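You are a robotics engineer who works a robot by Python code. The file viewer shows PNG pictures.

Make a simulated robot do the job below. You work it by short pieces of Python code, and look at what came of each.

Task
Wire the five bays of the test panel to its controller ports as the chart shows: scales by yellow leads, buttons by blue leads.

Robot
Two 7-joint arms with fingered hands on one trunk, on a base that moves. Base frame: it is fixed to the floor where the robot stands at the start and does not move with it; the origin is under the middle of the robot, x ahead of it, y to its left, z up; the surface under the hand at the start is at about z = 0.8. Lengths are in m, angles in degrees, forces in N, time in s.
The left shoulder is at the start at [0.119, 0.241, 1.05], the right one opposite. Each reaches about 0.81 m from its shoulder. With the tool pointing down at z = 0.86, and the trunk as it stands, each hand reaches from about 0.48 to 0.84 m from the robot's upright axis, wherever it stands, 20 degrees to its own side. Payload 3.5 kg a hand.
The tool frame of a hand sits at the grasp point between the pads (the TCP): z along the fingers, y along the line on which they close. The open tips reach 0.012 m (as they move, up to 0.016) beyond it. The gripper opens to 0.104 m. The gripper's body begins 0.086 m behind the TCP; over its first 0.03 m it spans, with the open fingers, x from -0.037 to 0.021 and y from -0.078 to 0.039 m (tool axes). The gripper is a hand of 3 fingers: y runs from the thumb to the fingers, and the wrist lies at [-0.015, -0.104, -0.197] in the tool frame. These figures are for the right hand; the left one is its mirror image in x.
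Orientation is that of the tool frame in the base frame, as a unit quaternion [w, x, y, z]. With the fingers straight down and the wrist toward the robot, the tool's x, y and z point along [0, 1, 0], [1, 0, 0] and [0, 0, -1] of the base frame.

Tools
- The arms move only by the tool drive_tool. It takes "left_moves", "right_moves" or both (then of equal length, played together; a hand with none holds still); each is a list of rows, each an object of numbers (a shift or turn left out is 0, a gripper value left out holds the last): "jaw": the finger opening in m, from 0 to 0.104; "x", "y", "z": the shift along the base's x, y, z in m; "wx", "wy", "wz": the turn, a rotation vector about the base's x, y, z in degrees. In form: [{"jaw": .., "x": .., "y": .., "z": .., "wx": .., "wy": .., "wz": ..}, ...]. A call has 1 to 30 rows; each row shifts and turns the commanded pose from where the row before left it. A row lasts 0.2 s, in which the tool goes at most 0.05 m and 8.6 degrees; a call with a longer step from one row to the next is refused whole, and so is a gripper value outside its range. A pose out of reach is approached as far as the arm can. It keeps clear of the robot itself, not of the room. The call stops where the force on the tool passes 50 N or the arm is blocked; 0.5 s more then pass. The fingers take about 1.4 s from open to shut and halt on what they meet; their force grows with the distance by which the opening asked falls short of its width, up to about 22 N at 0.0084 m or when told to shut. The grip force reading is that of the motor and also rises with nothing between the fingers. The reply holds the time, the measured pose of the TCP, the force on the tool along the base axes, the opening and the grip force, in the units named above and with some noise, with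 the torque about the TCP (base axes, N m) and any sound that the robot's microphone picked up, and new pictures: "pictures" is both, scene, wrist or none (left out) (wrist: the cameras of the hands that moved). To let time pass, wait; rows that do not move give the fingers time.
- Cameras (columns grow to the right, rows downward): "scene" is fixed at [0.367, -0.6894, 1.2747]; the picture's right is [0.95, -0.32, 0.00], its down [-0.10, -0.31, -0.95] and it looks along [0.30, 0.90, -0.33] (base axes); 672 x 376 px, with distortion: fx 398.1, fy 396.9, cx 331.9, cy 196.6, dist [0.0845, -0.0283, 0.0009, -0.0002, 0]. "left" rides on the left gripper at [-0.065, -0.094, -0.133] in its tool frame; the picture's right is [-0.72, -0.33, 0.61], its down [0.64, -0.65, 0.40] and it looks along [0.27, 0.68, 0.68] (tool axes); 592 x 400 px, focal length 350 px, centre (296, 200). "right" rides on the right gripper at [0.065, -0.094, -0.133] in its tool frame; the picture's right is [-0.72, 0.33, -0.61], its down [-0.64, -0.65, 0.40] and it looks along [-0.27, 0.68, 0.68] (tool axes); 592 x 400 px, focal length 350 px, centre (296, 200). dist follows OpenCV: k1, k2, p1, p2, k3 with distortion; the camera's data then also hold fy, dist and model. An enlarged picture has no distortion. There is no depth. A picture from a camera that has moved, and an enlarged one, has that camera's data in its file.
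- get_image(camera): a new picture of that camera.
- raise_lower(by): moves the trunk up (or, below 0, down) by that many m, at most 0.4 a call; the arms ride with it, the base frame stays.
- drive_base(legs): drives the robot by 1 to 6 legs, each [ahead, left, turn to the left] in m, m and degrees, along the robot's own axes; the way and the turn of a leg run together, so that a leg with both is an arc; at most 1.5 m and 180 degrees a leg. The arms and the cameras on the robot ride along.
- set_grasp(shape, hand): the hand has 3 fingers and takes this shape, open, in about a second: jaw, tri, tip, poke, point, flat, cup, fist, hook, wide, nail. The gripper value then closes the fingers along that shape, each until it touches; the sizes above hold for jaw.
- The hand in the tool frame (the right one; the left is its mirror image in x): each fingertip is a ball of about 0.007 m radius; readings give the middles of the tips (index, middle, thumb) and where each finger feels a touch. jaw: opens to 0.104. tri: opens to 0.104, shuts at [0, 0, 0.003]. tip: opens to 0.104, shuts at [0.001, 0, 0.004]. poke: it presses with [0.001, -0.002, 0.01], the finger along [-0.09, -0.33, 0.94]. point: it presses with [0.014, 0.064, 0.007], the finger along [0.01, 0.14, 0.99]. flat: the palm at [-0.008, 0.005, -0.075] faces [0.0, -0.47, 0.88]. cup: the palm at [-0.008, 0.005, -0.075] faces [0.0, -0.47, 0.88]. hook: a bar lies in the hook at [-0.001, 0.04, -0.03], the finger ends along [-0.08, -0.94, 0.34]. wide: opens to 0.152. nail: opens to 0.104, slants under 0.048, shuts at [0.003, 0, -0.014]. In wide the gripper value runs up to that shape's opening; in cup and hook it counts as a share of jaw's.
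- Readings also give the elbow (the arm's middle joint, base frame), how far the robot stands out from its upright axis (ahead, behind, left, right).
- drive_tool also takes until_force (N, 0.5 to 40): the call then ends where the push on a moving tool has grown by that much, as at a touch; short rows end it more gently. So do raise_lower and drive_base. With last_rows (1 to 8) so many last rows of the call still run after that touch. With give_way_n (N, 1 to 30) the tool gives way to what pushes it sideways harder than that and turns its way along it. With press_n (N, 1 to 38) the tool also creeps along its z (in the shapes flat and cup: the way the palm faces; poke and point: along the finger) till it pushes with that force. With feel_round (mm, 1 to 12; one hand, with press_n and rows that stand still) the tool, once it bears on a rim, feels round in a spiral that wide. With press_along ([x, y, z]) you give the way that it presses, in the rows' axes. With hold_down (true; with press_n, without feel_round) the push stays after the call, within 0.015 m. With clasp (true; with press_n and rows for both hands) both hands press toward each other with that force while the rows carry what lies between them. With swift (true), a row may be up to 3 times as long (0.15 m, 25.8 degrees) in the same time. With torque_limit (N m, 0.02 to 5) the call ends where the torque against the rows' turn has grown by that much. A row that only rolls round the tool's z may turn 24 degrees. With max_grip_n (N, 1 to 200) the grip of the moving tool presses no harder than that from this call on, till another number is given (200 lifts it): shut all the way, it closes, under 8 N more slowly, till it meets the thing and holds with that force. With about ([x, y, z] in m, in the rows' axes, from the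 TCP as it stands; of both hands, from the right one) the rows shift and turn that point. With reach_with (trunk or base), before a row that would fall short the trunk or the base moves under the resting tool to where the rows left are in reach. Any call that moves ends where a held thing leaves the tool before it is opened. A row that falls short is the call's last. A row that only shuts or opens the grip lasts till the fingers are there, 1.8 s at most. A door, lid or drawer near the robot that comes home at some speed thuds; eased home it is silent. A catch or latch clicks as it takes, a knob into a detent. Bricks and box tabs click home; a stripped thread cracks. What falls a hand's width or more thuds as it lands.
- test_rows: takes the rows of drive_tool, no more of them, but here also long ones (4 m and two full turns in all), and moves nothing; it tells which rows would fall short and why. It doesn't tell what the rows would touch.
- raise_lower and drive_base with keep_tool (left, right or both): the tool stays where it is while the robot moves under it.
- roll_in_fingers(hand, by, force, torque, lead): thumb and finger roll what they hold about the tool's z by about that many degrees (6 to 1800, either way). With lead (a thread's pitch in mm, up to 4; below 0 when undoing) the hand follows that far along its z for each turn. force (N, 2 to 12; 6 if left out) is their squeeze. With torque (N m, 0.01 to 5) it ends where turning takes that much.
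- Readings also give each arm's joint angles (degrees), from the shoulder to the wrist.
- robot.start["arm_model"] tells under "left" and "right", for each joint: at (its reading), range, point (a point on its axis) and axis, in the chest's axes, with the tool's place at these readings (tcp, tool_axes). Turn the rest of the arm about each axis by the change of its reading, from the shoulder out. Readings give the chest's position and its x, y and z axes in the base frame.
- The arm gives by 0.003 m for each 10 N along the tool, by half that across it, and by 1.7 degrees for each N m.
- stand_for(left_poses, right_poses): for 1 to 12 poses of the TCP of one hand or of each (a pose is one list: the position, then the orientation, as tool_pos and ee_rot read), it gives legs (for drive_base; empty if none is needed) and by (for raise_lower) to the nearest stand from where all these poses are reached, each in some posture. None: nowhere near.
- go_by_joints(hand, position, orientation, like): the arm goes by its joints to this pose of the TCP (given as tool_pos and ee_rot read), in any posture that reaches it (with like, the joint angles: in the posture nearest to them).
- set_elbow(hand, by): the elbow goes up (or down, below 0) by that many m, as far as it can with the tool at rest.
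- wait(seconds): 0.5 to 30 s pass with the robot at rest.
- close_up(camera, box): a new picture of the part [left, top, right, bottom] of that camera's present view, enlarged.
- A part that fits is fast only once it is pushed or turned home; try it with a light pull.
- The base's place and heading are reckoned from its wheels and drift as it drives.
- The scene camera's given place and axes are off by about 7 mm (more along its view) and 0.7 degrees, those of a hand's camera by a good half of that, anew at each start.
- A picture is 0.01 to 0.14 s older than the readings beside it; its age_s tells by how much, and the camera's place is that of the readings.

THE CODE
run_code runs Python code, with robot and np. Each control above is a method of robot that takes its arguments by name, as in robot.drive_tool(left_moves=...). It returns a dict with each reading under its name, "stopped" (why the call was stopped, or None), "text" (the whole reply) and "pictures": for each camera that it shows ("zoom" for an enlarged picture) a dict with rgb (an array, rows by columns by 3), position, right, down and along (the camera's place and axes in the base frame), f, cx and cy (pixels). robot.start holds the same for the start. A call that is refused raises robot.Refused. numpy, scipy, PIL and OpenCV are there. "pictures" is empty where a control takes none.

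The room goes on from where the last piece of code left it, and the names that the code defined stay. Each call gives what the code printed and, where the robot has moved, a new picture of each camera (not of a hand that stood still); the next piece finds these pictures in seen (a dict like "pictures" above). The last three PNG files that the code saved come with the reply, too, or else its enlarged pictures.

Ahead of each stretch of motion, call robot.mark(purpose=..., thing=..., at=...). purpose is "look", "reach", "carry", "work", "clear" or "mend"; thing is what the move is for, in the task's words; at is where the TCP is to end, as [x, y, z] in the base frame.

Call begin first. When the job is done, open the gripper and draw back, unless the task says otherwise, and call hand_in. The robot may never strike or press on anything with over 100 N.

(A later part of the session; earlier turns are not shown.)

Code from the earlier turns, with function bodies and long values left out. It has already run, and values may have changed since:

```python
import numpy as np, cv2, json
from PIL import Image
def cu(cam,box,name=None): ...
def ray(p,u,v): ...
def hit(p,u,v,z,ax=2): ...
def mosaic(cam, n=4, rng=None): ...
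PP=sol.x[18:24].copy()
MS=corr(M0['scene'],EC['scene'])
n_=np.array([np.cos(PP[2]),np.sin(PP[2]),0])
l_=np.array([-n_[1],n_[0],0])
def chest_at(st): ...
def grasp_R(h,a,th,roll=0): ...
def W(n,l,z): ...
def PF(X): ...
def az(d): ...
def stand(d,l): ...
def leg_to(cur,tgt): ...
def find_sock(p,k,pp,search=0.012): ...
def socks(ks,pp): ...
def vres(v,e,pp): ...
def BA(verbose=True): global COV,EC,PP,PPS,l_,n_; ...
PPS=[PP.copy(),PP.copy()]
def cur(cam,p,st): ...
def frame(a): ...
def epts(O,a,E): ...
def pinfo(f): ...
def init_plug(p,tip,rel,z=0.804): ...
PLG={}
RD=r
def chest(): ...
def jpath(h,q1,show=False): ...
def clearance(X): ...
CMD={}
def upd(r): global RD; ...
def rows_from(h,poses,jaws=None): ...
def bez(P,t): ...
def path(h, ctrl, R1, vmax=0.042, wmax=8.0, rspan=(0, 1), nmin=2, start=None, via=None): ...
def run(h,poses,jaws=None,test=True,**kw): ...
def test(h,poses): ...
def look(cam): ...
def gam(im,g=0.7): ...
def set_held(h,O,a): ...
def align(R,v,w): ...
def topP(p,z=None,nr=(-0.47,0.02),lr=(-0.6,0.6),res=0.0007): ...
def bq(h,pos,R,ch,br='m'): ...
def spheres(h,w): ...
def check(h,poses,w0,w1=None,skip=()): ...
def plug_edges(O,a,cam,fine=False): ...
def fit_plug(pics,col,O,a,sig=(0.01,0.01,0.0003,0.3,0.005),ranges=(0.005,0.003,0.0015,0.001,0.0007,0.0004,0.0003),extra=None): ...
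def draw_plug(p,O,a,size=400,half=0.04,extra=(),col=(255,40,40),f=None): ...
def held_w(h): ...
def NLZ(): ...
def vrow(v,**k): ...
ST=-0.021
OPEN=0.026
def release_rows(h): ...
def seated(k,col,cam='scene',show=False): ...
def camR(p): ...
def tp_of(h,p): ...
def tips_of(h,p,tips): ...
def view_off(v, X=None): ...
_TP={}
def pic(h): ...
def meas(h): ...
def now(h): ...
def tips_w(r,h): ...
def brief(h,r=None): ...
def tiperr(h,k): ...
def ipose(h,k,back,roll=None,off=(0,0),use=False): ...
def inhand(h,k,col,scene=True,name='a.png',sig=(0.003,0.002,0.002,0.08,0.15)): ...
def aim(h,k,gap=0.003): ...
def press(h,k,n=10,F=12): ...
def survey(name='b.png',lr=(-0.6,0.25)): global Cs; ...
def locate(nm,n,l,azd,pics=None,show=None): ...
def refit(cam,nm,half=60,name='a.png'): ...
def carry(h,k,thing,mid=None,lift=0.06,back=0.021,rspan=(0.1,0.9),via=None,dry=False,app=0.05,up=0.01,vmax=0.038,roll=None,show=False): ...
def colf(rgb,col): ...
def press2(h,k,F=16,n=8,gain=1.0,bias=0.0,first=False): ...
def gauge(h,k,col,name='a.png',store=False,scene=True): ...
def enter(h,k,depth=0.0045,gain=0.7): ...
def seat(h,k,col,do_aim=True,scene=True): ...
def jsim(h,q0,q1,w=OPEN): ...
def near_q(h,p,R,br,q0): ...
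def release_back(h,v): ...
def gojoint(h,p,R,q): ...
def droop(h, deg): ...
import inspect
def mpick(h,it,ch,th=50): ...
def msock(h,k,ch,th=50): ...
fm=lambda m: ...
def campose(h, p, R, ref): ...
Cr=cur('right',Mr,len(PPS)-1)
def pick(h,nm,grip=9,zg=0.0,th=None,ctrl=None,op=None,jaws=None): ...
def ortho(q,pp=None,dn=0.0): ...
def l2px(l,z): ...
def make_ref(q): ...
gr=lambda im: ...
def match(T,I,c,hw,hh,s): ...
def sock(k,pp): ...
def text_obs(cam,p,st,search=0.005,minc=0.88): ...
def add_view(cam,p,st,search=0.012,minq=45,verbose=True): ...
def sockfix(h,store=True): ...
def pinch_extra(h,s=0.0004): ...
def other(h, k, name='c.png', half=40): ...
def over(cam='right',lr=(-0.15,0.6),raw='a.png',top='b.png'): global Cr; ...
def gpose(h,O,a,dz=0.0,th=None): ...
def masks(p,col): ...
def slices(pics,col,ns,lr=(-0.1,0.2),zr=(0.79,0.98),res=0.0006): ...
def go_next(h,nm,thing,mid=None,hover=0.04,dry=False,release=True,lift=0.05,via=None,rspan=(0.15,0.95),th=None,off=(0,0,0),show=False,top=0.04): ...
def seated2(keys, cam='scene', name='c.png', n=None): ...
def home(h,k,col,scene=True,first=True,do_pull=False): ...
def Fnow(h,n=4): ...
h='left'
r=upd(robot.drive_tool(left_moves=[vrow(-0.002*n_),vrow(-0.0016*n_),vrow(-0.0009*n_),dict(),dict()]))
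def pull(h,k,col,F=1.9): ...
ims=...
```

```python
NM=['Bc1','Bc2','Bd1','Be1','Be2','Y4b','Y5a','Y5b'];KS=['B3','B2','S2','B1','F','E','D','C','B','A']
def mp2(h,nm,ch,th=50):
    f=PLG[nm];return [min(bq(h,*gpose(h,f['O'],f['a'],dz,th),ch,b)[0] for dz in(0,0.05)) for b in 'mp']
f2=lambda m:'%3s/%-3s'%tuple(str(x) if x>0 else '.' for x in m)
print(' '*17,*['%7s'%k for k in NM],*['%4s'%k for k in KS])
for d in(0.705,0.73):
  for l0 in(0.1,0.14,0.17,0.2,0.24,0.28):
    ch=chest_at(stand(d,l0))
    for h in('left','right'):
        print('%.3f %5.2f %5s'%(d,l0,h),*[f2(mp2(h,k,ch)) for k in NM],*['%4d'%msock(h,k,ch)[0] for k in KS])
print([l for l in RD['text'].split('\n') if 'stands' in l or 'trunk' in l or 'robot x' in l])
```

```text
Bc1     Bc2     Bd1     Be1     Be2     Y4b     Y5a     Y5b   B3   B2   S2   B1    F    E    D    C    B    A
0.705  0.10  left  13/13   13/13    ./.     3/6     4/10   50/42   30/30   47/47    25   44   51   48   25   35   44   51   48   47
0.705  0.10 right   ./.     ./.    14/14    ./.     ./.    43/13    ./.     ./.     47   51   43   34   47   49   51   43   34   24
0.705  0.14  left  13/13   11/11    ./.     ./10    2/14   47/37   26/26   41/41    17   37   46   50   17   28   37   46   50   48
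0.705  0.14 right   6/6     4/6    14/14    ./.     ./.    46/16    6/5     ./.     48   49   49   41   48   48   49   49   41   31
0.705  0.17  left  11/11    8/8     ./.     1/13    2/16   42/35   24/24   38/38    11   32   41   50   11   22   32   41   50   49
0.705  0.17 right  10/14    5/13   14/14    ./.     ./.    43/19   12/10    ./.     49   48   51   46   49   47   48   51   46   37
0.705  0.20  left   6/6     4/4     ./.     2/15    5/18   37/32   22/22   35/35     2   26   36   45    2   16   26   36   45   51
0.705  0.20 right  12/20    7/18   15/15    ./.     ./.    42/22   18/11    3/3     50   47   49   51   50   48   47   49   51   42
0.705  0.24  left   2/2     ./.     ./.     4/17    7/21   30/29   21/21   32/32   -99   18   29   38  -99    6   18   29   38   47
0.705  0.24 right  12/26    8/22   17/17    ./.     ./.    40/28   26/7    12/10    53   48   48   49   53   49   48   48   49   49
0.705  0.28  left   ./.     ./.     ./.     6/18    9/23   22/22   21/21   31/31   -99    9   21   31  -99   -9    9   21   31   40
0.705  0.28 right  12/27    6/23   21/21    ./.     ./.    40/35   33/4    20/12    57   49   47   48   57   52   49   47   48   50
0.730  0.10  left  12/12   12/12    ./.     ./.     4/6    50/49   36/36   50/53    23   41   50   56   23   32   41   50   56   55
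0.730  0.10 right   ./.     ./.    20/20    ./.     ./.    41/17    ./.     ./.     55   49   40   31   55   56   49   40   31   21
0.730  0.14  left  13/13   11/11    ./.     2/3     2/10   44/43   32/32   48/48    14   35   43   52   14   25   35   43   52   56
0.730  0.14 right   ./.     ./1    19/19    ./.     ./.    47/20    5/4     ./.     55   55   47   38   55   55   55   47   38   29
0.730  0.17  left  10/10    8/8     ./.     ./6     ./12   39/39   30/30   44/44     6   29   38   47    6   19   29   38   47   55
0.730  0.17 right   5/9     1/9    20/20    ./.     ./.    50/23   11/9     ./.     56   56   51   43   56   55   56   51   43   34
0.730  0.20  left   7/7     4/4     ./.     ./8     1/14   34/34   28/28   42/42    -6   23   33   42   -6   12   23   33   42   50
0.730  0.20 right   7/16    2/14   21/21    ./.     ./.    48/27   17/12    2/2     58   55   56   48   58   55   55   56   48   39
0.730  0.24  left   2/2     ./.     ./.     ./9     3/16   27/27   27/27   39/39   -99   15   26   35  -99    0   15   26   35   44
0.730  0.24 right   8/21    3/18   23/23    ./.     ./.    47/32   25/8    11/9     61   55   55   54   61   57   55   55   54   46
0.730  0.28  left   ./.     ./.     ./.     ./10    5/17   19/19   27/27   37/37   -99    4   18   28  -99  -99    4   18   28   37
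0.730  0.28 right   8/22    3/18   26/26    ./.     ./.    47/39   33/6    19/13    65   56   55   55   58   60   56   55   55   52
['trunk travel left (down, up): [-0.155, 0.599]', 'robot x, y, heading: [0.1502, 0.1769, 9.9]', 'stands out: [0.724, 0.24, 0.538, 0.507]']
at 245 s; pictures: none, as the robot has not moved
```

```python
ch=chest_at(stand(0.71,0.2))
for h,nm in[('left','Be1'),('left','Be2'),('right','Bc1'),('right','Bc2'),('right','Bd1')]:
    f=PLG[nm];print(h,nm,bq(h,*gpose(h,f['O'],f['a']),ch,'p'),bq(h,*gpose(h,f['O'],f['a']),ch,'m'))
for h,k in[('left','B2'),('left','E'),('left','D'),('left','B3'),('right','B1'),('right','B'),('right','C'),('right','E')]:
    R=grasp_R(h,n_,50);p=sock(k,PP)+ST*n_+[0,0,0.0036];print(h,k,bq(h,p,R,ch,'p'),bq(h,p,R,ch,'m'))
z=cu('scene',[0,150,400,376]);Image.fromarray(cv2.resize(gam(z['rgb'],0.55),None,fx=2,fy=2)).save('a.png')
print(robot.start['text'][:2500])
```

```text
left Be1 (15, [110, 19, -128, 53, -14, 99, -10], [-0.3, 0.51, 1.05], 125) (1, [86, 22, -69, 53, 123, -114, -170], [-0.32, 0.53, 0.96], 70)
left Be2 (20, [112, 26, -124, 68, -20, 95, -8], [-0.31, 0.55, 1.06], 119) (4, [86, 29, -73, 68, 128, -110, -167], [-0.33, 0.56, 0.96], 75)
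right Bc1 (19, [99, -3, -100, 61, -35, 94, 10], [-0.3, 0.01, 1.01], 95) (11, [87, -3, -79, 61, 126, -103, -160], [-0.31, 0.01, 0.96], 70)
right Bc2 (18, [104, -5, -109, 65, -29, 97, 1], [-0.3, 0.01, 1.03], 105) (6, [89, -3, -84, 65, 128, -108, -166], [-0.31, 0.0, 0.96], 75)
right Bd1 (19, [44, 60, -38, 124, -64, 69, 53], [-0.5, -0.29, 0.91], 70) (19, [44, 60, -38, 124, 116, -69, -127], [-0.5, -0.29, 0.91], 70)
left B2 (24, [88, 1, -72, 71, -138, 45, 145], [-0.31, 0.42, 0.96], 65) (26, [99, 3, -89, 71, 48, -37, -22], [-0.3, 0.43, 1.01], 85)
left E (15, [113, -7, -91, 58, -113, 39, 152], [-0.3, 0.37, 1.09], 95) (15, [113, -7, -91, 58, 67, -39, -28], [-0.3, 0.37, 1.09], 95)
left D (24, [103, 2, -74, 71, -125, 50, 147], [-0.29, 0.42, 1.04], 75) (26, [114, 3, -91, 71, 65, -39, -25], [-0.3, 0.43, 1.09], 95)
left B3 (1, [99, -21, -89, 39, -122, 31, 147], [-0.33, 0.3, 1.02], 85) (1, [99, -21, -89, 39, 58, -31, -33], [-0.33, 0.3, 1.02], 85)
right B1 (35, [82, 24, -65, 90, -129, 46, 135], [-0.33, -0.14, 0.95], 65) (50, [101, 28, -92, 90, 55, -31, -27], [-0.32, -0.16, 1.02], 90)
right B (39, [87, 20, -52, 90, -125, 62, 131], [-0.31, -0.12, 0.97], 55) (50, [111, 28, -88, 90, 70, -39, -34], [-0.32, -0.16, 1.08], 90)
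right C (44, [85, 27, -49, 93, -119, 62, 126], [-0.33, -0.16, 0.97], 55) (50, [88, 29, -54, 93, 63, -58, -52], [-0.33, -0.17, 0.98], 59)
right E (49, [78, 37, -37, 94, -109, 65, 112], [-0.36, -0.21, 0.95], 50) (49, [78, 37, -37, 94, 71, -65, -68], [-0.36, -0.21, 0.95], 50)
clock: 0.0
left_tool_pos: [0.4544, 0.3739, 1.2064]
left_ee_rot: [0.0, 0.707, 0.707, -0.001]
left_force: [0.3, 1.0, 0.6]
left_ft_torque: [0.03, 0.01, 0.03]
left_grip_width: 0.1033
left_gripper_force: 0.1
left_shape: jaw
left_fingertips: [[-0.0058, 0.0588, 0.0036], [0.0111, 0.0591, 0.0039], [-0.0001, -0.0593, 0.0017]]
left_joint angles: [147.9, 61.4, -69.0, 90.9, 92.9, -115.2, 30.6]
left_elbow: [0.2357, 0.4923, 1.1685]
right_tool_pos: [0.4835, 0.0268, 1.2664]
right_ee_rot: [0.0, 0.707, 0.707, 0.0]
right_force: [-0.1, -0.4, -0.1]
right_ft_torque: [0.0, 0.03, 0.01]
right_grip_width: 0.1035
right_gripper_force: 0.1
right_shape: jaw
right_fingertips: [[0.0063, 0.0583, 0.0036], [-0.0105, 0.0589, 0.0041], [0.0002, -0.0592, 0.0018]]
right_joint angles: [154.1, -5.1, -68.1, 50.3, -94.8, 113.0, -123.5]
right_elbow: [0.3118, -0.1866, 1.2806]
trunk travel left (down, up): [-0.15, 0.604]
robot x, y, heading: [0.0044, -0.0003, 0.1]
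stands out: [0.56, 0.24, 0.561, 0.298]
chest position: [0.0999, -0.0002, 1.0557]
chest axes: [[0.9606, 0.0, -0.2779], [0.0, 1.0, 0.0], [0.2779, 0.0, 0.9606]]
at 245 s; pictures: a.png
```

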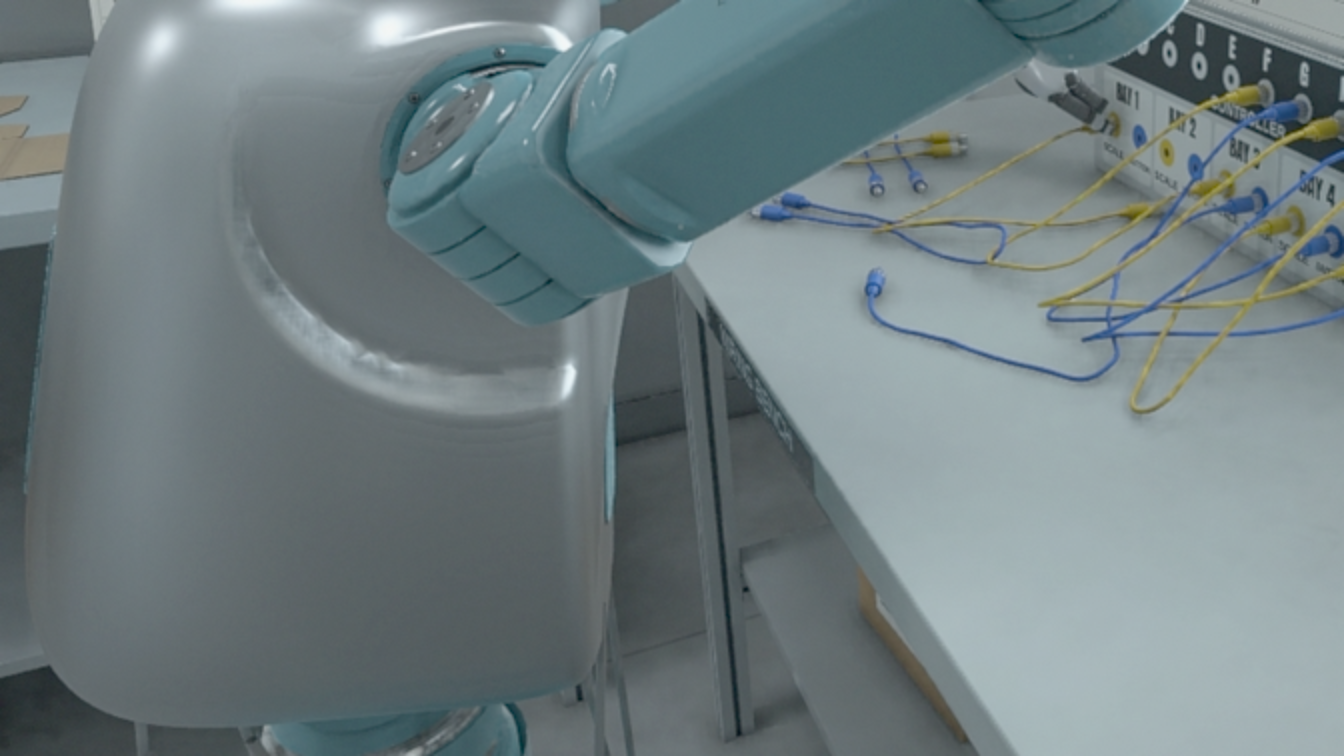

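```python
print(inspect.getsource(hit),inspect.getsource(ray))
zc=cur('scene',z,0)
for nm,uv,zz in[('wall foot',(620,443),0),('wall foot',(750,415),0),('bench leg',(738,738),0),('leg near base',(575,700),0),('mailer table front',(5,222),0.8),('mailer table front',(55,212),0.8)]:
    d=zc['along']+zc['right']*(uv[0]/2-zc['cx'])/zc['f']+zc['down']*(uv[1]/2-zc['cy'])/zc['f'];X=zc['position']+d*(zz-zc['position'][2])/d[2];print(nm,PF(X).round(2))
Image.fromarray(gam(MS['rgb'][::2,::2],0.6)).save('a.png')
```

```text
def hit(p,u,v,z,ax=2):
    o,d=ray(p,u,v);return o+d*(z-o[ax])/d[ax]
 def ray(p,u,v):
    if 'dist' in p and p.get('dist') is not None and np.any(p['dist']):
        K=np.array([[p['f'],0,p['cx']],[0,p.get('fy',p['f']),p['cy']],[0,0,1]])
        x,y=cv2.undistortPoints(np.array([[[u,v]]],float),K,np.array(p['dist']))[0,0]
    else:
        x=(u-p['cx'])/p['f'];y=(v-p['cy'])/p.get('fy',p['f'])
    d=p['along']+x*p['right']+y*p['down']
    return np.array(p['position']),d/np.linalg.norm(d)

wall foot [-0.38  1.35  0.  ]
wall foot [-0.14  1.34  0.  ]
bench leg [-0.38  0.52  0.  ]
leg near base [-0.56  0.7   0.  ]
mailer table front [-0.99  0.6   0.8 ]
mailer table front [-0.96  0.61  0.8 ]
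at 245 s; pictures: a.png
```

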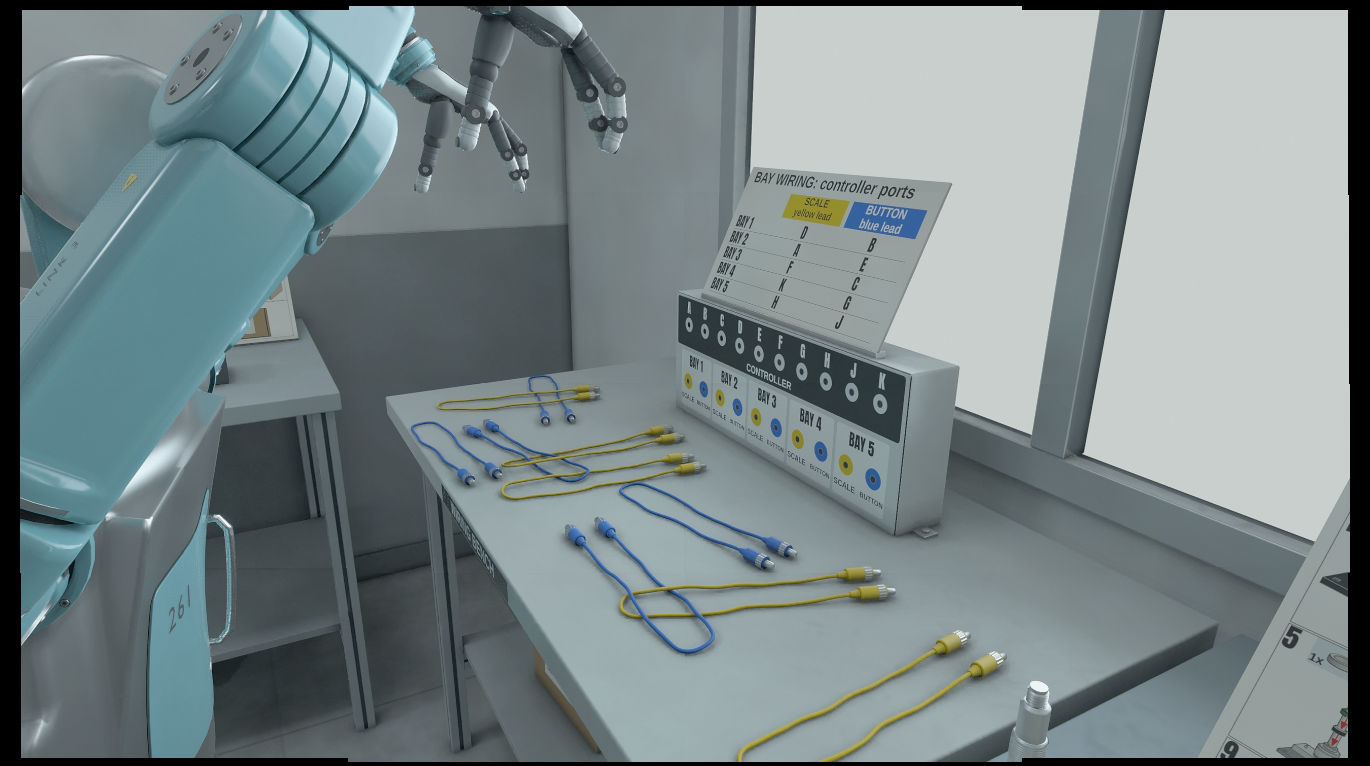

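```python
for nm,uv,zz in[('corner',(340,396),0.8),('far corner',(303,320),0.8),('board foot',(298,340),0.8),('leg',(365,728),0)]: print(nm,PF(hit(MS,uv[0]*2,uv[1]*2,zz)).round(2))
h='left';p=W(-0.275,0.2,1.18);R=grasp_R(h,az(-8),25);print(bq(h,p,R,chest()))
def park(h,p,R,thing,dry=False):
    p0,Ra=meas(h);c=lambda p0:[p0-0.035*n_+[0,0,0.045],p0-0.08*n_+[0,0,0.13],p]
    ps=path(h,c(p0),R,rspan=(0.2,1));t=test(h,ps).split('\n')[0];print(len(ps),check(h,ps[1:],OPEN),t)
    if dry or 'every row' not in t: return
    robot.mark(purpose='clear',thing=thing,at=p.tolist())
    r=upd(robot.drive_tool(**{h+'_moves':[dict(jaw=OPEN)]}));print(r[h+'_grip_width'],r['stopped'],r.get(h+'_touch'))
    p0,Ra=meas(h);r=run(h,path(h,c(p0),R,rspan=(0.2,1)));print(PF(RD[h+'_elbow']),[l for l in RD['text'].split('\n') if 'stands' in l]);return r
r=park(h,p,R,'yellow plug in bay 1 scale')
seated2(['S1','F','B3','S3'],'scene','c.png');over('left')
```

```text
corner [-0.53  0.6   0.8 ]
far corner [-0.53  1.29  0.8 ]
board foot [-0.56  1.08  0.8 ]
leg [-0.56  0.69  0.  ]
(23, [142, 60, -74, 95, 132, -91, -51], [-0.47, 0.44, 1.16], 65)
12 min clear panel/table/body-table/plugs [ 39. 100. 139.  35.] every row is in reach
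0.0266 None None
t 250.2 stopped None | PF [-0.2755  0.201   1.18  ] F [0.4 0.4 0.3] w 0.0265 g 0.0 q [150, 61, -85, 95, 136, -88, -54] rd-pic [-1.4 -2.   0.2] err [-0.5  1.   0. ] 0.4
[-0.4849  0.4457  1.1773] ['stands out: [0.487, 0.24, 0.557, 0.506]']
S1 [-0.2 -0.  -0.1] 53 | cam [-0.2  0.2  0.2] 49
F [-1.3 -0.1 -0. ] 56 | cam [0.  0.2 0.2] 49
B3 [-1. -0. -0.] 61 | cam [-0.1  0.2  0.2] 49
S3 [-0.3  0.1  0. ] 45 | cam [-0.1  0.2  0.2] 49
at 250 s; pictures: scene, left, c.png, a.png, b.png
```

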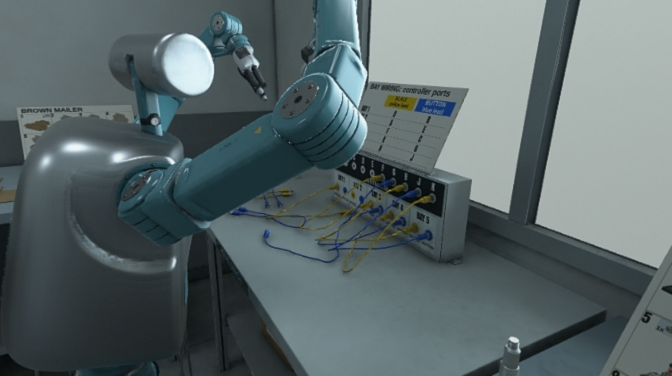

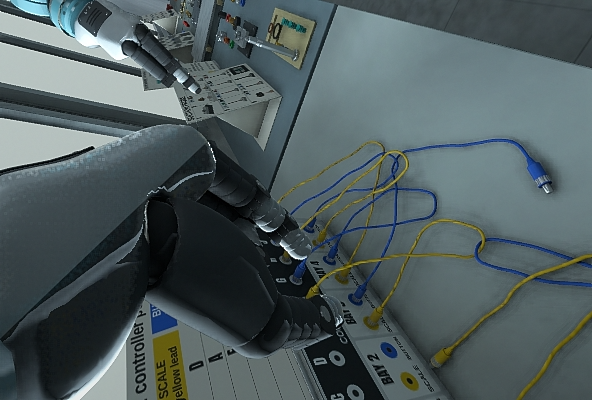

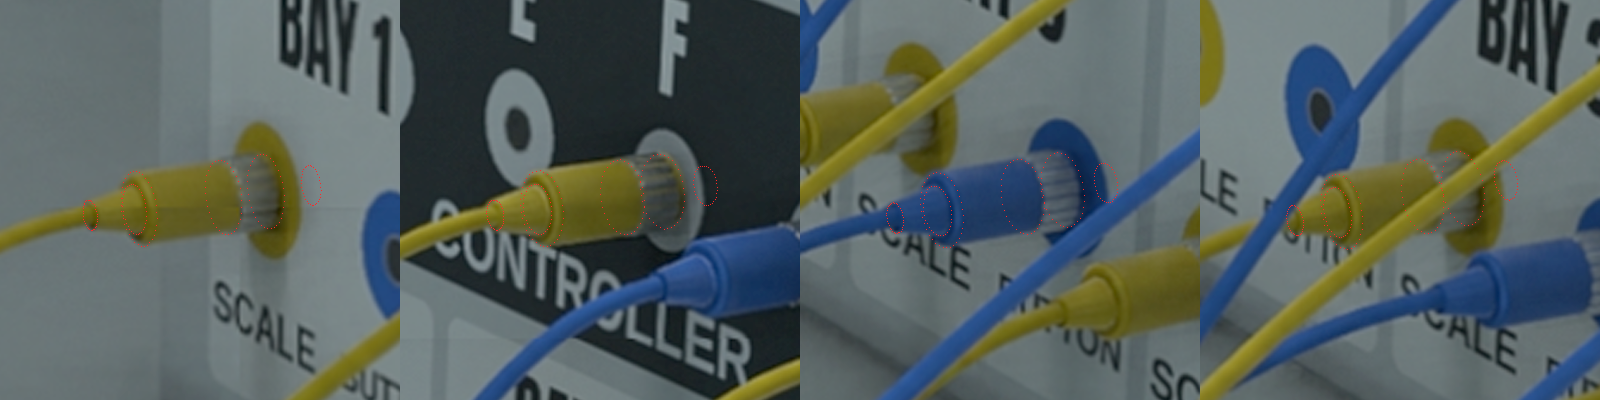

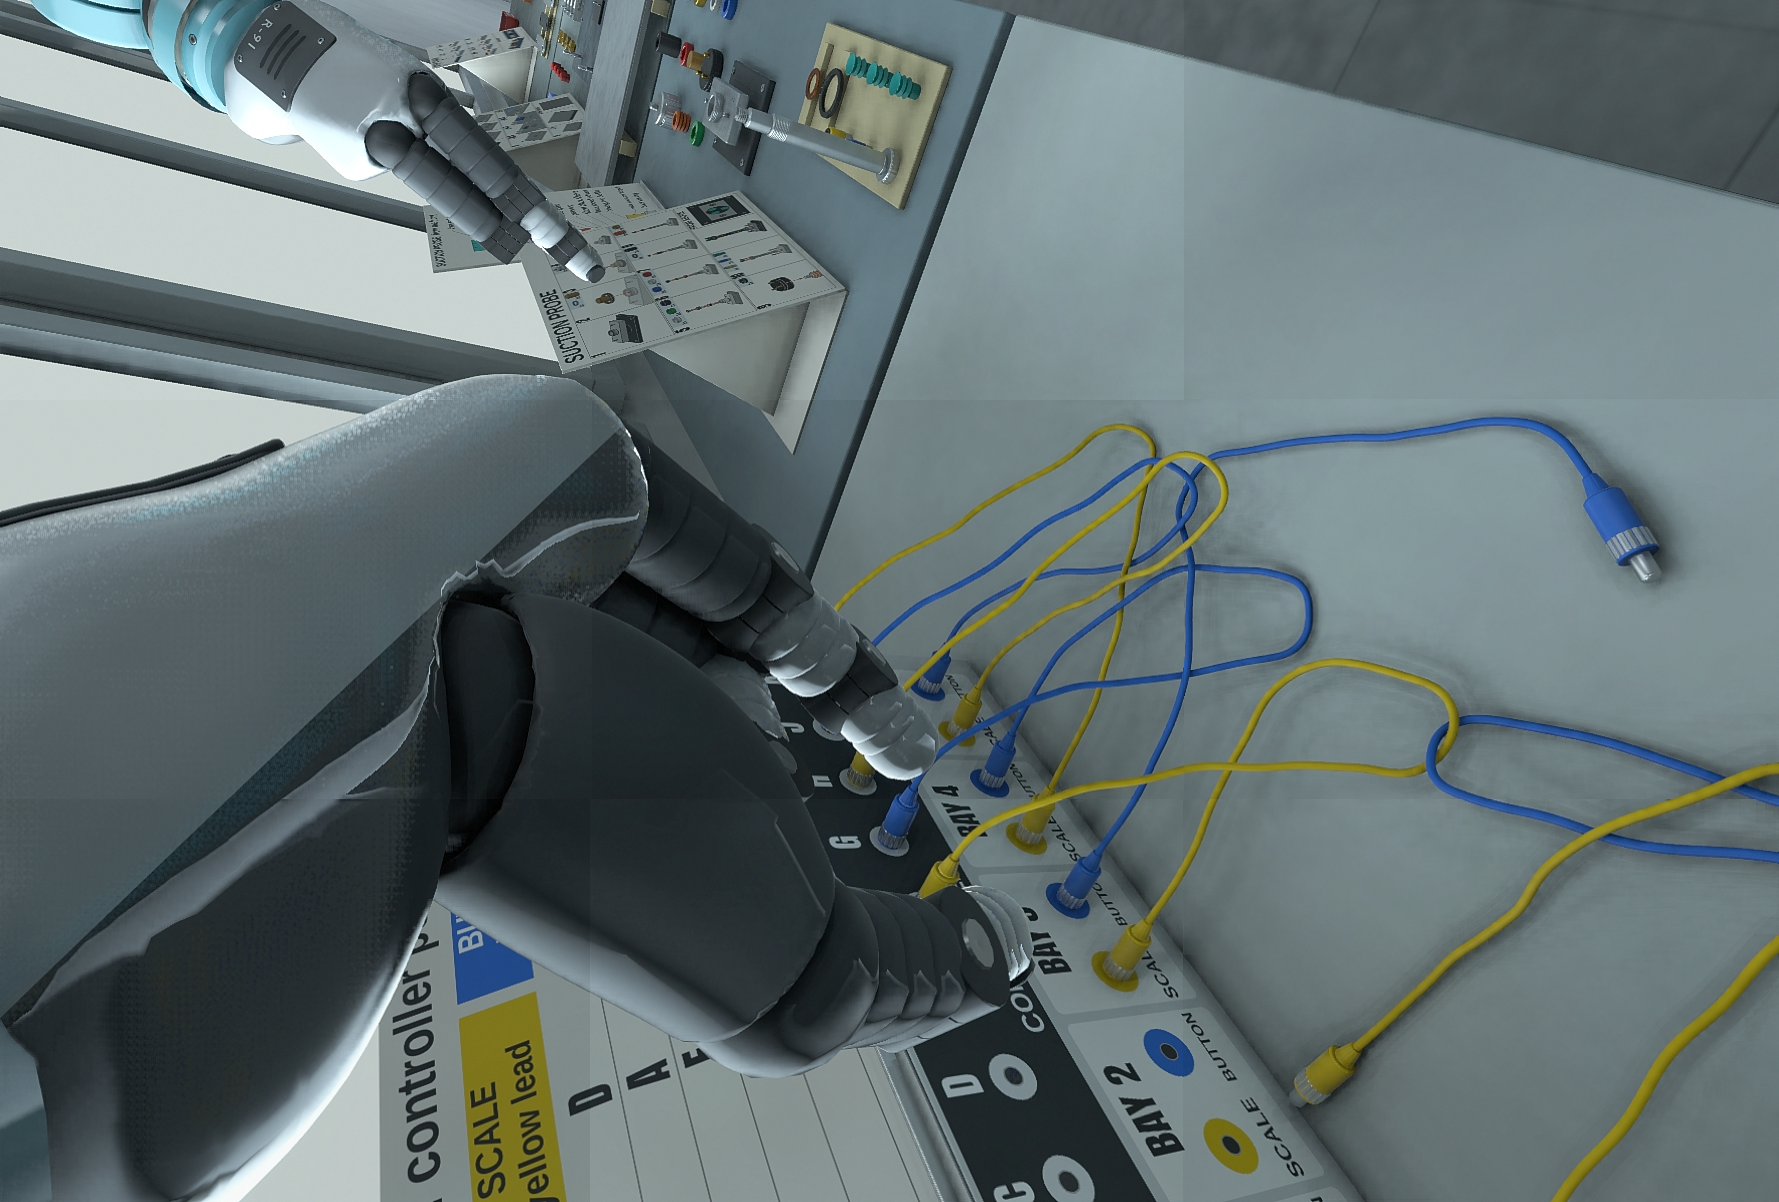

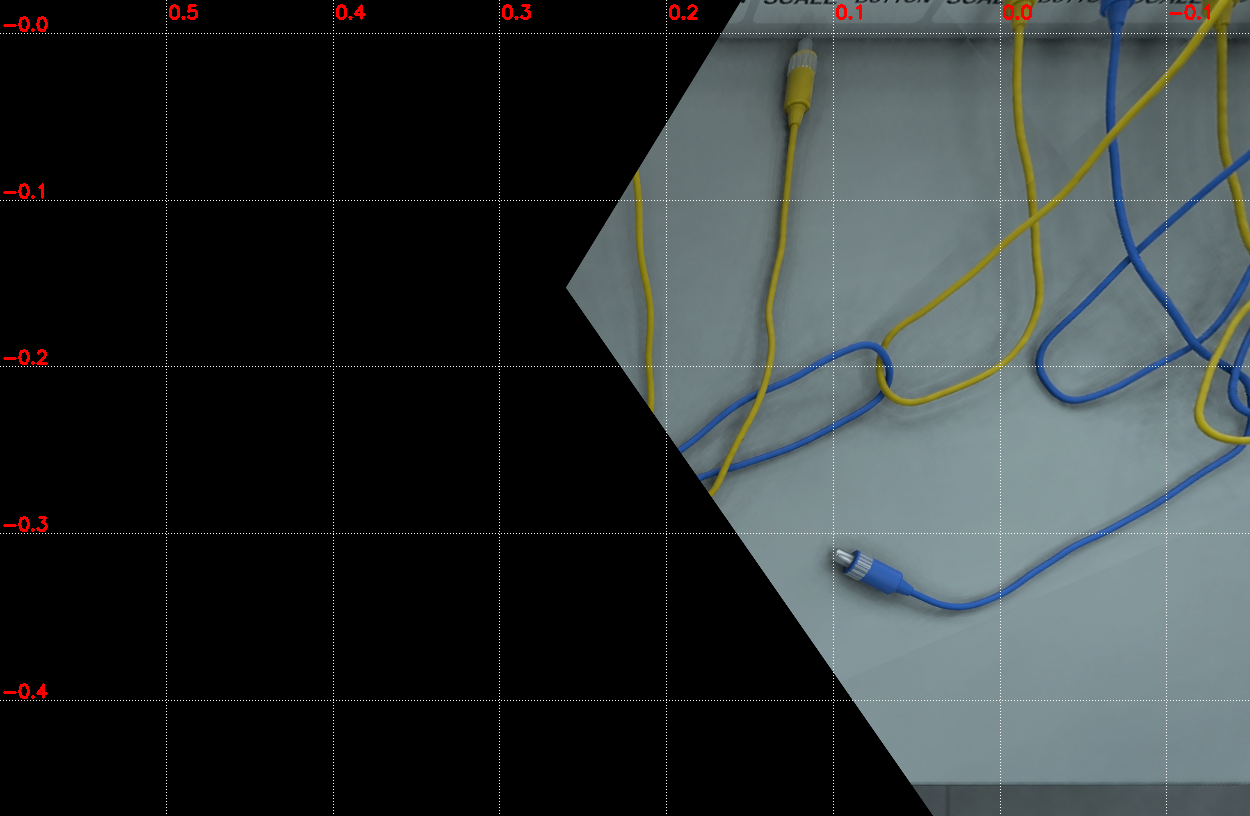

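```python
add_view('left',mosaic('left',3),len(PPS)-1,search=0.006);add_view('right',mosaic('right',3),len(PPS)-1,search=0.006);BA(False)
PFS={k:(PF(v['O']),v['a']@NLZ()) for k,v in PLG.items()}
o=RD['robot x, y, heading'];leg=leg_to((o[0],o[1],np.radians(o[2])),stand(0.71,0.18));leg[2]=leg[2] if abs(leg[2])>1 else 0.0;print(leg)
if leg[2]==0: leg=leg_to((o[0],o[1],np.radians(o[2])),stand(0.71,0.18)[:2]+(np.radians(o[2]),));print(leg)
f=PLG['Bc1'];robot.mark(purpose='reach',thing='blue lead for bay 1 button',at=gpose('right',f['O'],f['a'])[0].tolist())
r=upd(robot.drive_base(legs=[leg]));print(r['stopped'],r['robot x, y, heading'],r['clock'],[l for l in r['text'].split('\n') if 'heard' in l]);CMD.clear()
PPS.append(PP.copy());_TP.clear()
Ml=mosaic('left',3);Mr=mosaic('right',3)
add_view('left',Ml,len(PPS)-1,search=0.02);add_view('right',Mr,len(PPS)-1,search=0.02)
Image.fromarray(gam(Ml['rgb'],0.8)).save('a.png');Image.fromarray(gam(Mr['rgb'],0.8)).save('b.png')
```

```text
left C(-0.5,-1.8|55) D(-0.8,-1.8|72) G(-1.3,-1.5|54) H(-1.4,-1.4|54) S2(-0.7,-2.5|72) B2(-0.9,-2.4|72) S3(-1.2,-2.4|56) B3(-1.5,-2.2|54) S4(-1.6,-2.1|50) B4(-1.9,-2.1|50)
 text 21 [-1.2 -2.2]
right C(-0.3,-0.7|64) D(-0.4,-0.8|70) G(-0.6,-0.8|55) B1(-0.2,-0.9|64) S2(-0.2,-1.0|58) B2(-0.2,-1.1|65) S3(-0.3,-1.2|54) B3(-0.5,-1.2|53) B4(-0.7,-1.4|57)
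 text 21 [-0.4 -1.1]
[0.01962474249010821, 0.222145551663749, 0.0]
[0.01858797609188723, 0.2222338923064893, 0.0]
None [0.1317, 0.3999, 10.1] 252.1 []
left B(5.6,1.0|69) C(5.8,1.0|67) S1(5.5,1.3|52) B1(5.9,1.5|71) S2(6.1,1.4|55) B2(6.4,1.4|59) B3(6.8,1.6|50)
 text 11 [5.5 1.4]
right B(3.7,-0.3|68) C(3.7,-0.1|72) S1(4.0,-0.8|53) B1(3.7,-0.5|72) S2(3.7,-0.4|71) B2(3.6,-0.2|61)
 text 18 [ 3.6 -0.4]
at 252 s; pictures: scene, right, left, a.png, b.png
```

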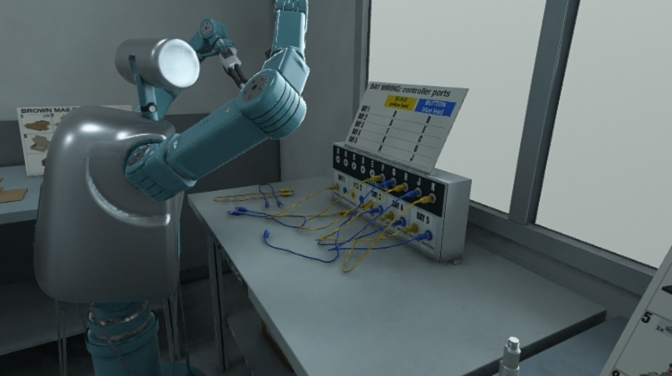

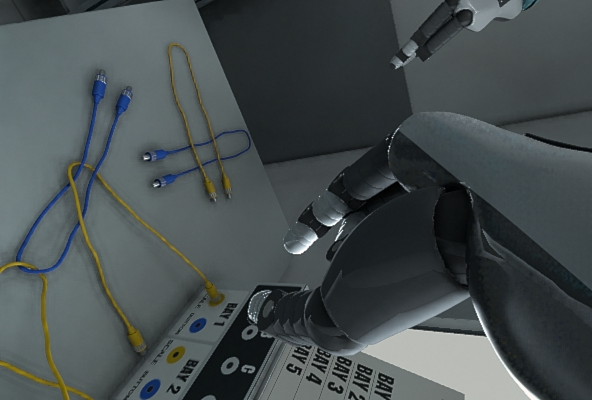

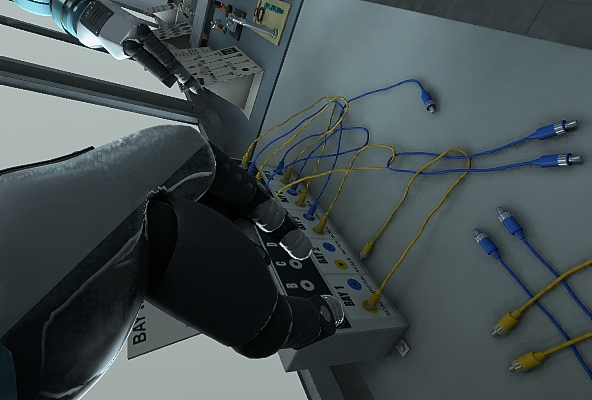

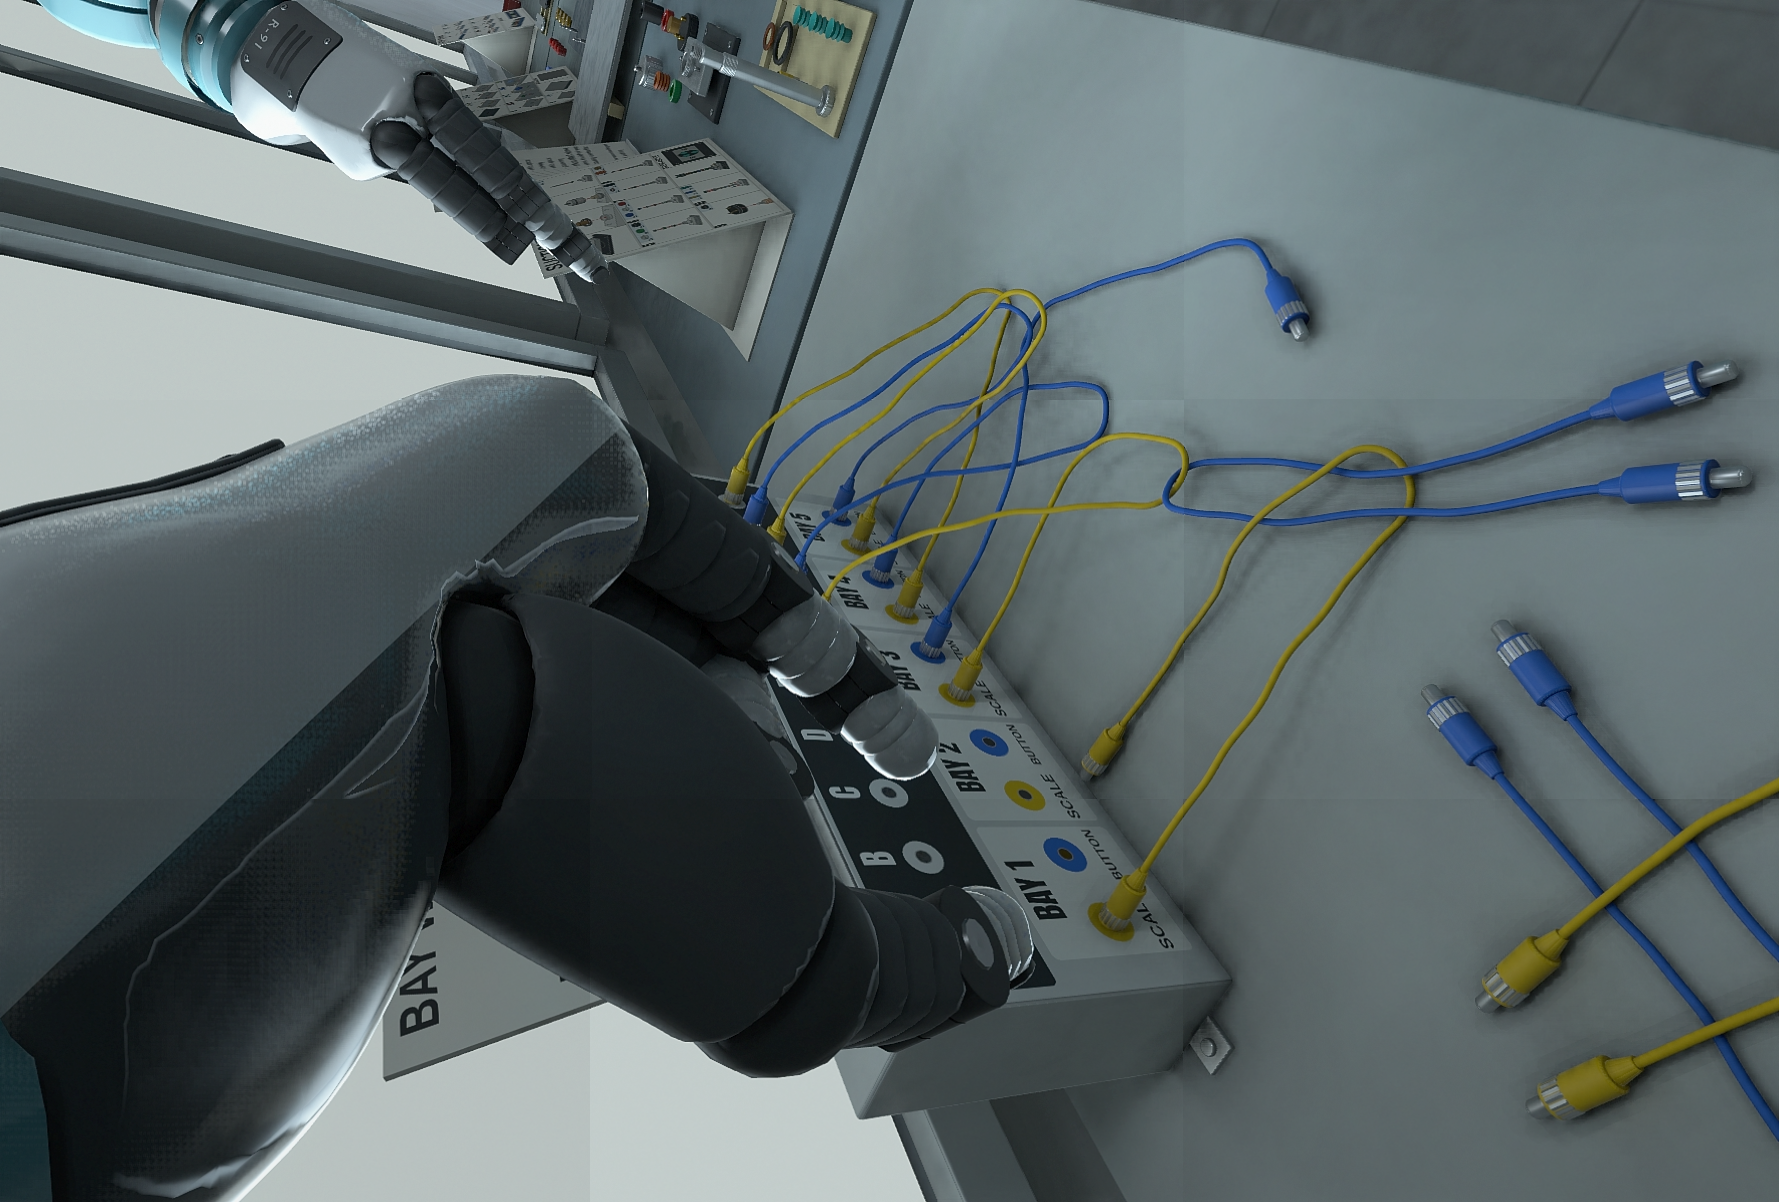

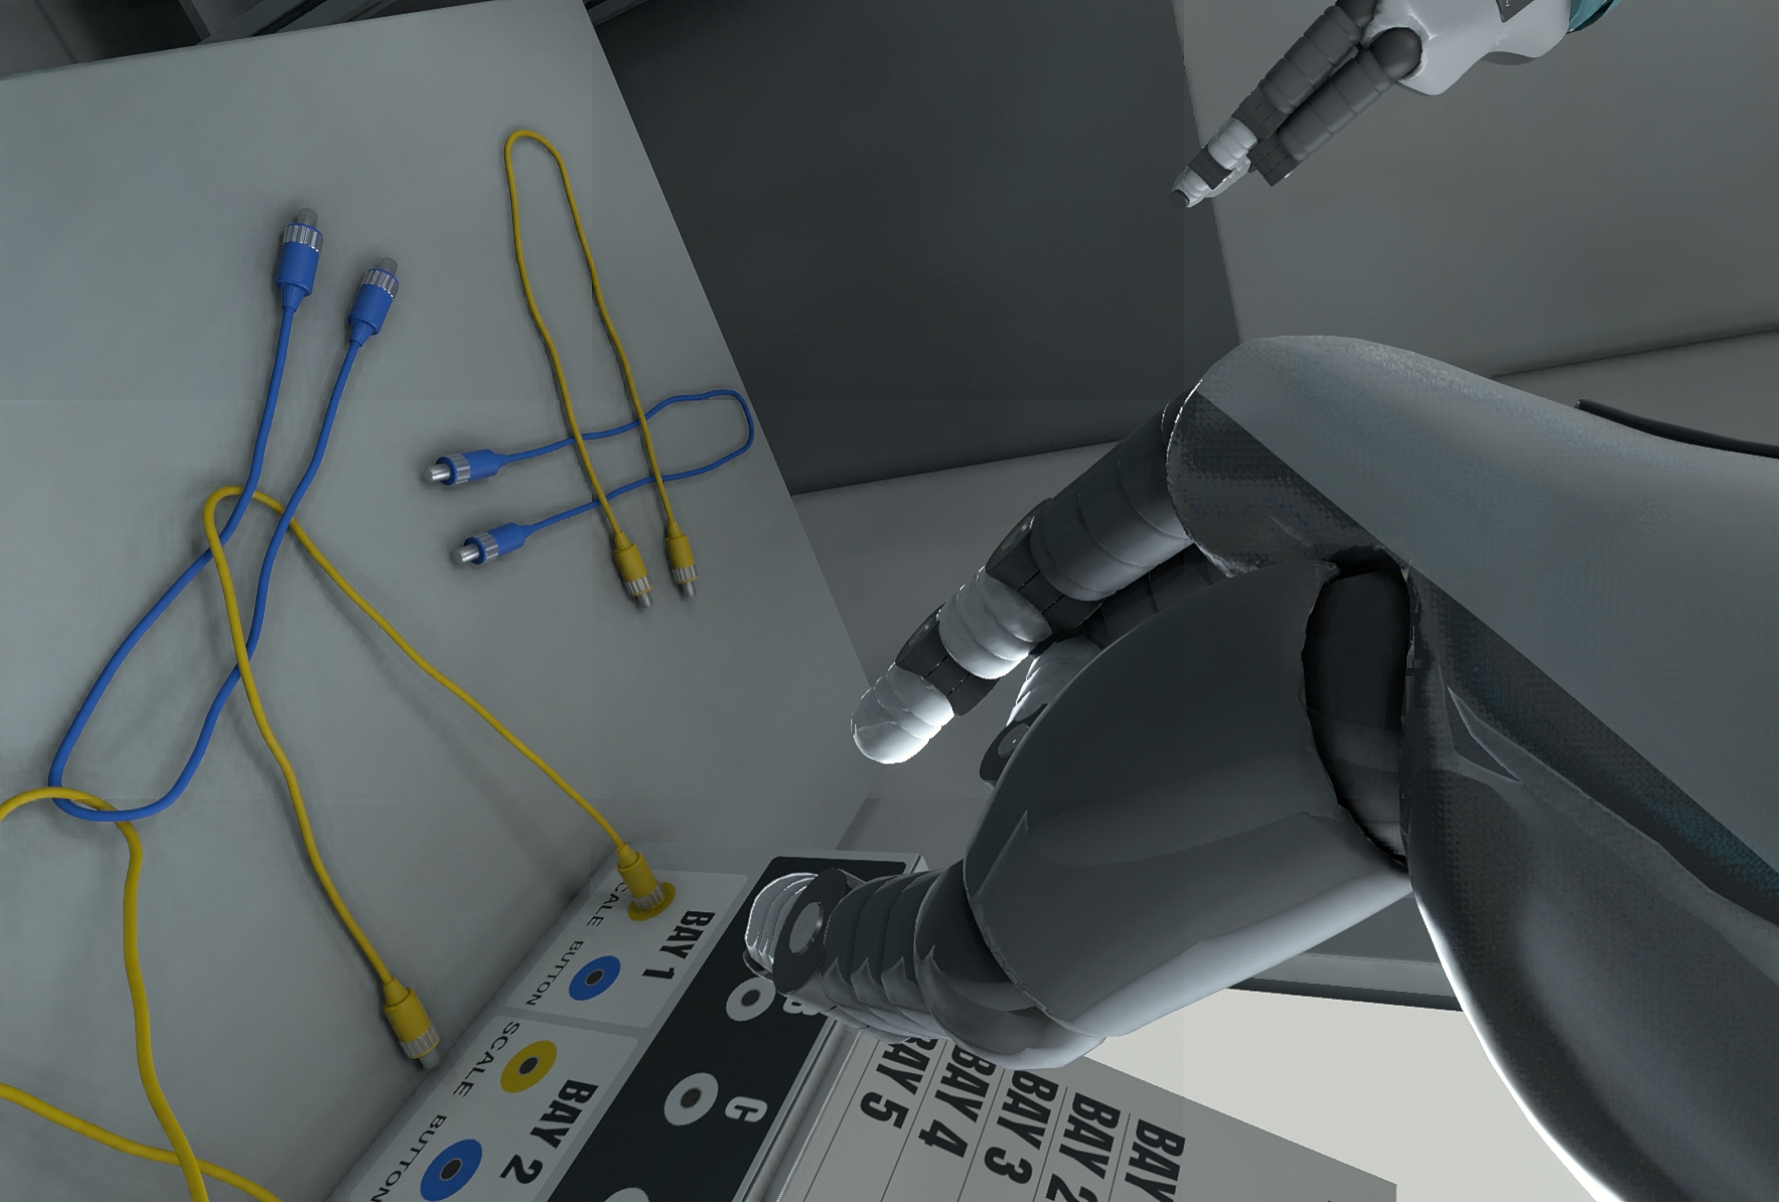

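```python
BA();o=RD['robot x, y, heading'];print('stand',PF(np.array([o[0],o[1],0])),o[2]-np.degrees(PP[2]))
Cl=cur('left',Ml,len(PPS)-1);Cr=cur('right',Mr,len(PPS)-1);ims=[]
for nm in NM:
    P_,a=PFS[nm];c=P_-0.018*a;ims.append(locate(nm,c[0],c[1],np.degrees(np.arctan2(a[1],a[0])),pics=[Cl] if nm=='Bd1' else [Cr,Cl]))
Image.fromarray(np.vstack([np.hstack(ims[:4]),np.hstack(ims[4:])])).save('c.png')
for nm in('Bc1','Bc2'):
    f=PLG[nm]
    for dz in(0,0.04,0.12): print(nm,dz,[bq('right',*gpose('right',f['O'],f['a'],dz),chest(),b)[:2] for b in 'mp'])
h='right';print(RD['right_joint angles'])
ps=go_next(h,'Bc1','x',mid=[W(-0.28,0.25,1.05)],release=False,dry=True,rspan=(0,0.9));print(test(h,ps))
```

```text
E mm/mrad
 [[ -0.3  -0.6  -0.2   6.5  -1.9 -11.4]
 [ -0.6  -0.1   3.6  -4.9   0.8  -8. ]
 [ -0.4  -3.   -3.    6.7  -5.   -7.4]] 
sd [1.  0.7 0.9 0.6 1.  0.8 0.2 0.2 0.3 0.6 0.3 0.3 0.3 0.3 0.3 0.6 0.4 0.4]
PP [0.8611 0.3544 0.1833 0.8581 0.1    0.052 ] 10.51 sd [0.6 0.6 1.1] [0.25 0.03 0.01]
fix [-0.1 -0.   0.5  1.  -2.1 -0.7 -0.1  0.8 -0.6  0.2 -0.5 -0.5 -0.5  1.9 -0.9  1.7  0.3  0.7  0.3  1.3] views [0.3 0.6 0.4 0.3 0.4 0.8 0.3 0.4 0.4 0.6 0.3 0.4 0.4 0.5 0.4 0.6 0.4 0.5 0.5 0.4 1.  0.3 0.2 0.3 0.3 0.4 1.1 0.5 0.3 0.4 0.3 0.5 0.5 0.3 0.3 0.4 0.3 0.5 0.4]
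stand [-0.7089  0.1777  0.    ] -0.4051783396238857
Bc1 O [-0.3345  0.3223  0.8044] az 121.4 pitch 0.0 n [31, 13, 12, 8, 0, 0, 0] res [-0.02, 0.21, -0.12, 0.03, None, None, None] sd [0.2 0.1 0.2 0.6 0.2]
Bc2 O [-0.3656  0.2949  0.8042] az 133.8 pitch 0.0 n [48, 19, 10, 10, 0, 0, 0] res [-0.04, 0.11, -0.15, 0.26, None, None, None] sd [0.2 0.1 0.2 0.6 0.2]
Bd1 O [-0.3143  0.0934  0.805 ] az 63.0 pitch -0.0 n [22, 8, 9, 8, 0, 0, 0] res [-0.06, -0.16, -0.17, -0.29, None, None, None] sd [0.4 0.2 0.3 0.7 0.2]
Be1 O [-0.196   0.2873  0.8052] az -98.9 pitch -0.0 n [27, 9, 14, 13, 0, 0, 0] res [-0.02, 0.07, -0.02, 0.02, None, None, None] sd [0.2 0.1 0.2 0.7 0.2]
Be2 O [-0.2396  0.2967  0.8053] az -106.1 pitch -0.0 n [24, 10, 14, 11, 0, 0, 0] res [-0.02, -0.15, -0.01, -0.06, None, None, None] sd [0.2 0.1 0.2 0.6 0.2]
Y4b O [-0.0165  0.1198  0.8048] az -8.3 pitch 0.0 n [48, 17, 15, 24, 0, 0, 0] res [-0.1, -0.1, -0.16, 0.0, None, None, None] sd [0.2 0.1 0.1 0.6 0.2]
Y5a O [-0.1148  0.3816  0.805 ] az -5.6 pitch -0.0 n [48, 18, 13, 11, 0, 0, 0] res [-0.09, -0.15, 0.01, 0.31, None, None, None] sd [0.2 0.1 0.1 0.6 0.2]
Y5b O [-0.0967  0.422   0.8048] az -15.7 pitch 0.0 n [48, 15, 11, 10, 0, 0, 0] res [-0.03, -0.23, 0.5, 0.01, None, None, None] sd [0.2 0.1 0.2 0.5 0.2]
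Bc1 0 [(11, [84, -7, -76, 57, 121, -104, -159]), (16, [91, -6, -88, 57, -47, 98, 16])]
Bc1 0.04 [(14, [92, -6, -82, 60, 132, -100, -158]), (17, [97, -5, -90, 60, -40, 97, 18])]
Bc1 0.12 [(15, [104, -5, -85, 62, 146, -100, -155]), (18, [109, -5, -93, 62, -27, 97, 21])]
Bc2 0 [(5, [86, -7, -81, 60, 124, -109, -165]), (15, [98, -8, -101, 60, -37, 100, 6])]
Bc2 0.04 [(7, [94, -6, -86, 64, 135, -106, -164]), (15, [104, -7, -103, 64, -30, 99, 7])]
Bc2 0.12 [(9, [107, -5, -89, 66, 149, -106, -162]), (14, [120, -7, -109, 66, -13, 100, 5])]
[144.6, 45.7, -79.6, 95.5, 130.2, -79.1, -43.5]
20 min clear panel/table/body-table/plugs [102.  40.  68.  77.] every row is in reach
every row is in reach
right fingertips at the last pose, as now bent (base frame): [[0.47, 0.585, 0.847], [0.51, 0.576, 0.887], [0.501, 0.611, 0.848]]
at 252 s; pictures: scene, c.png
```

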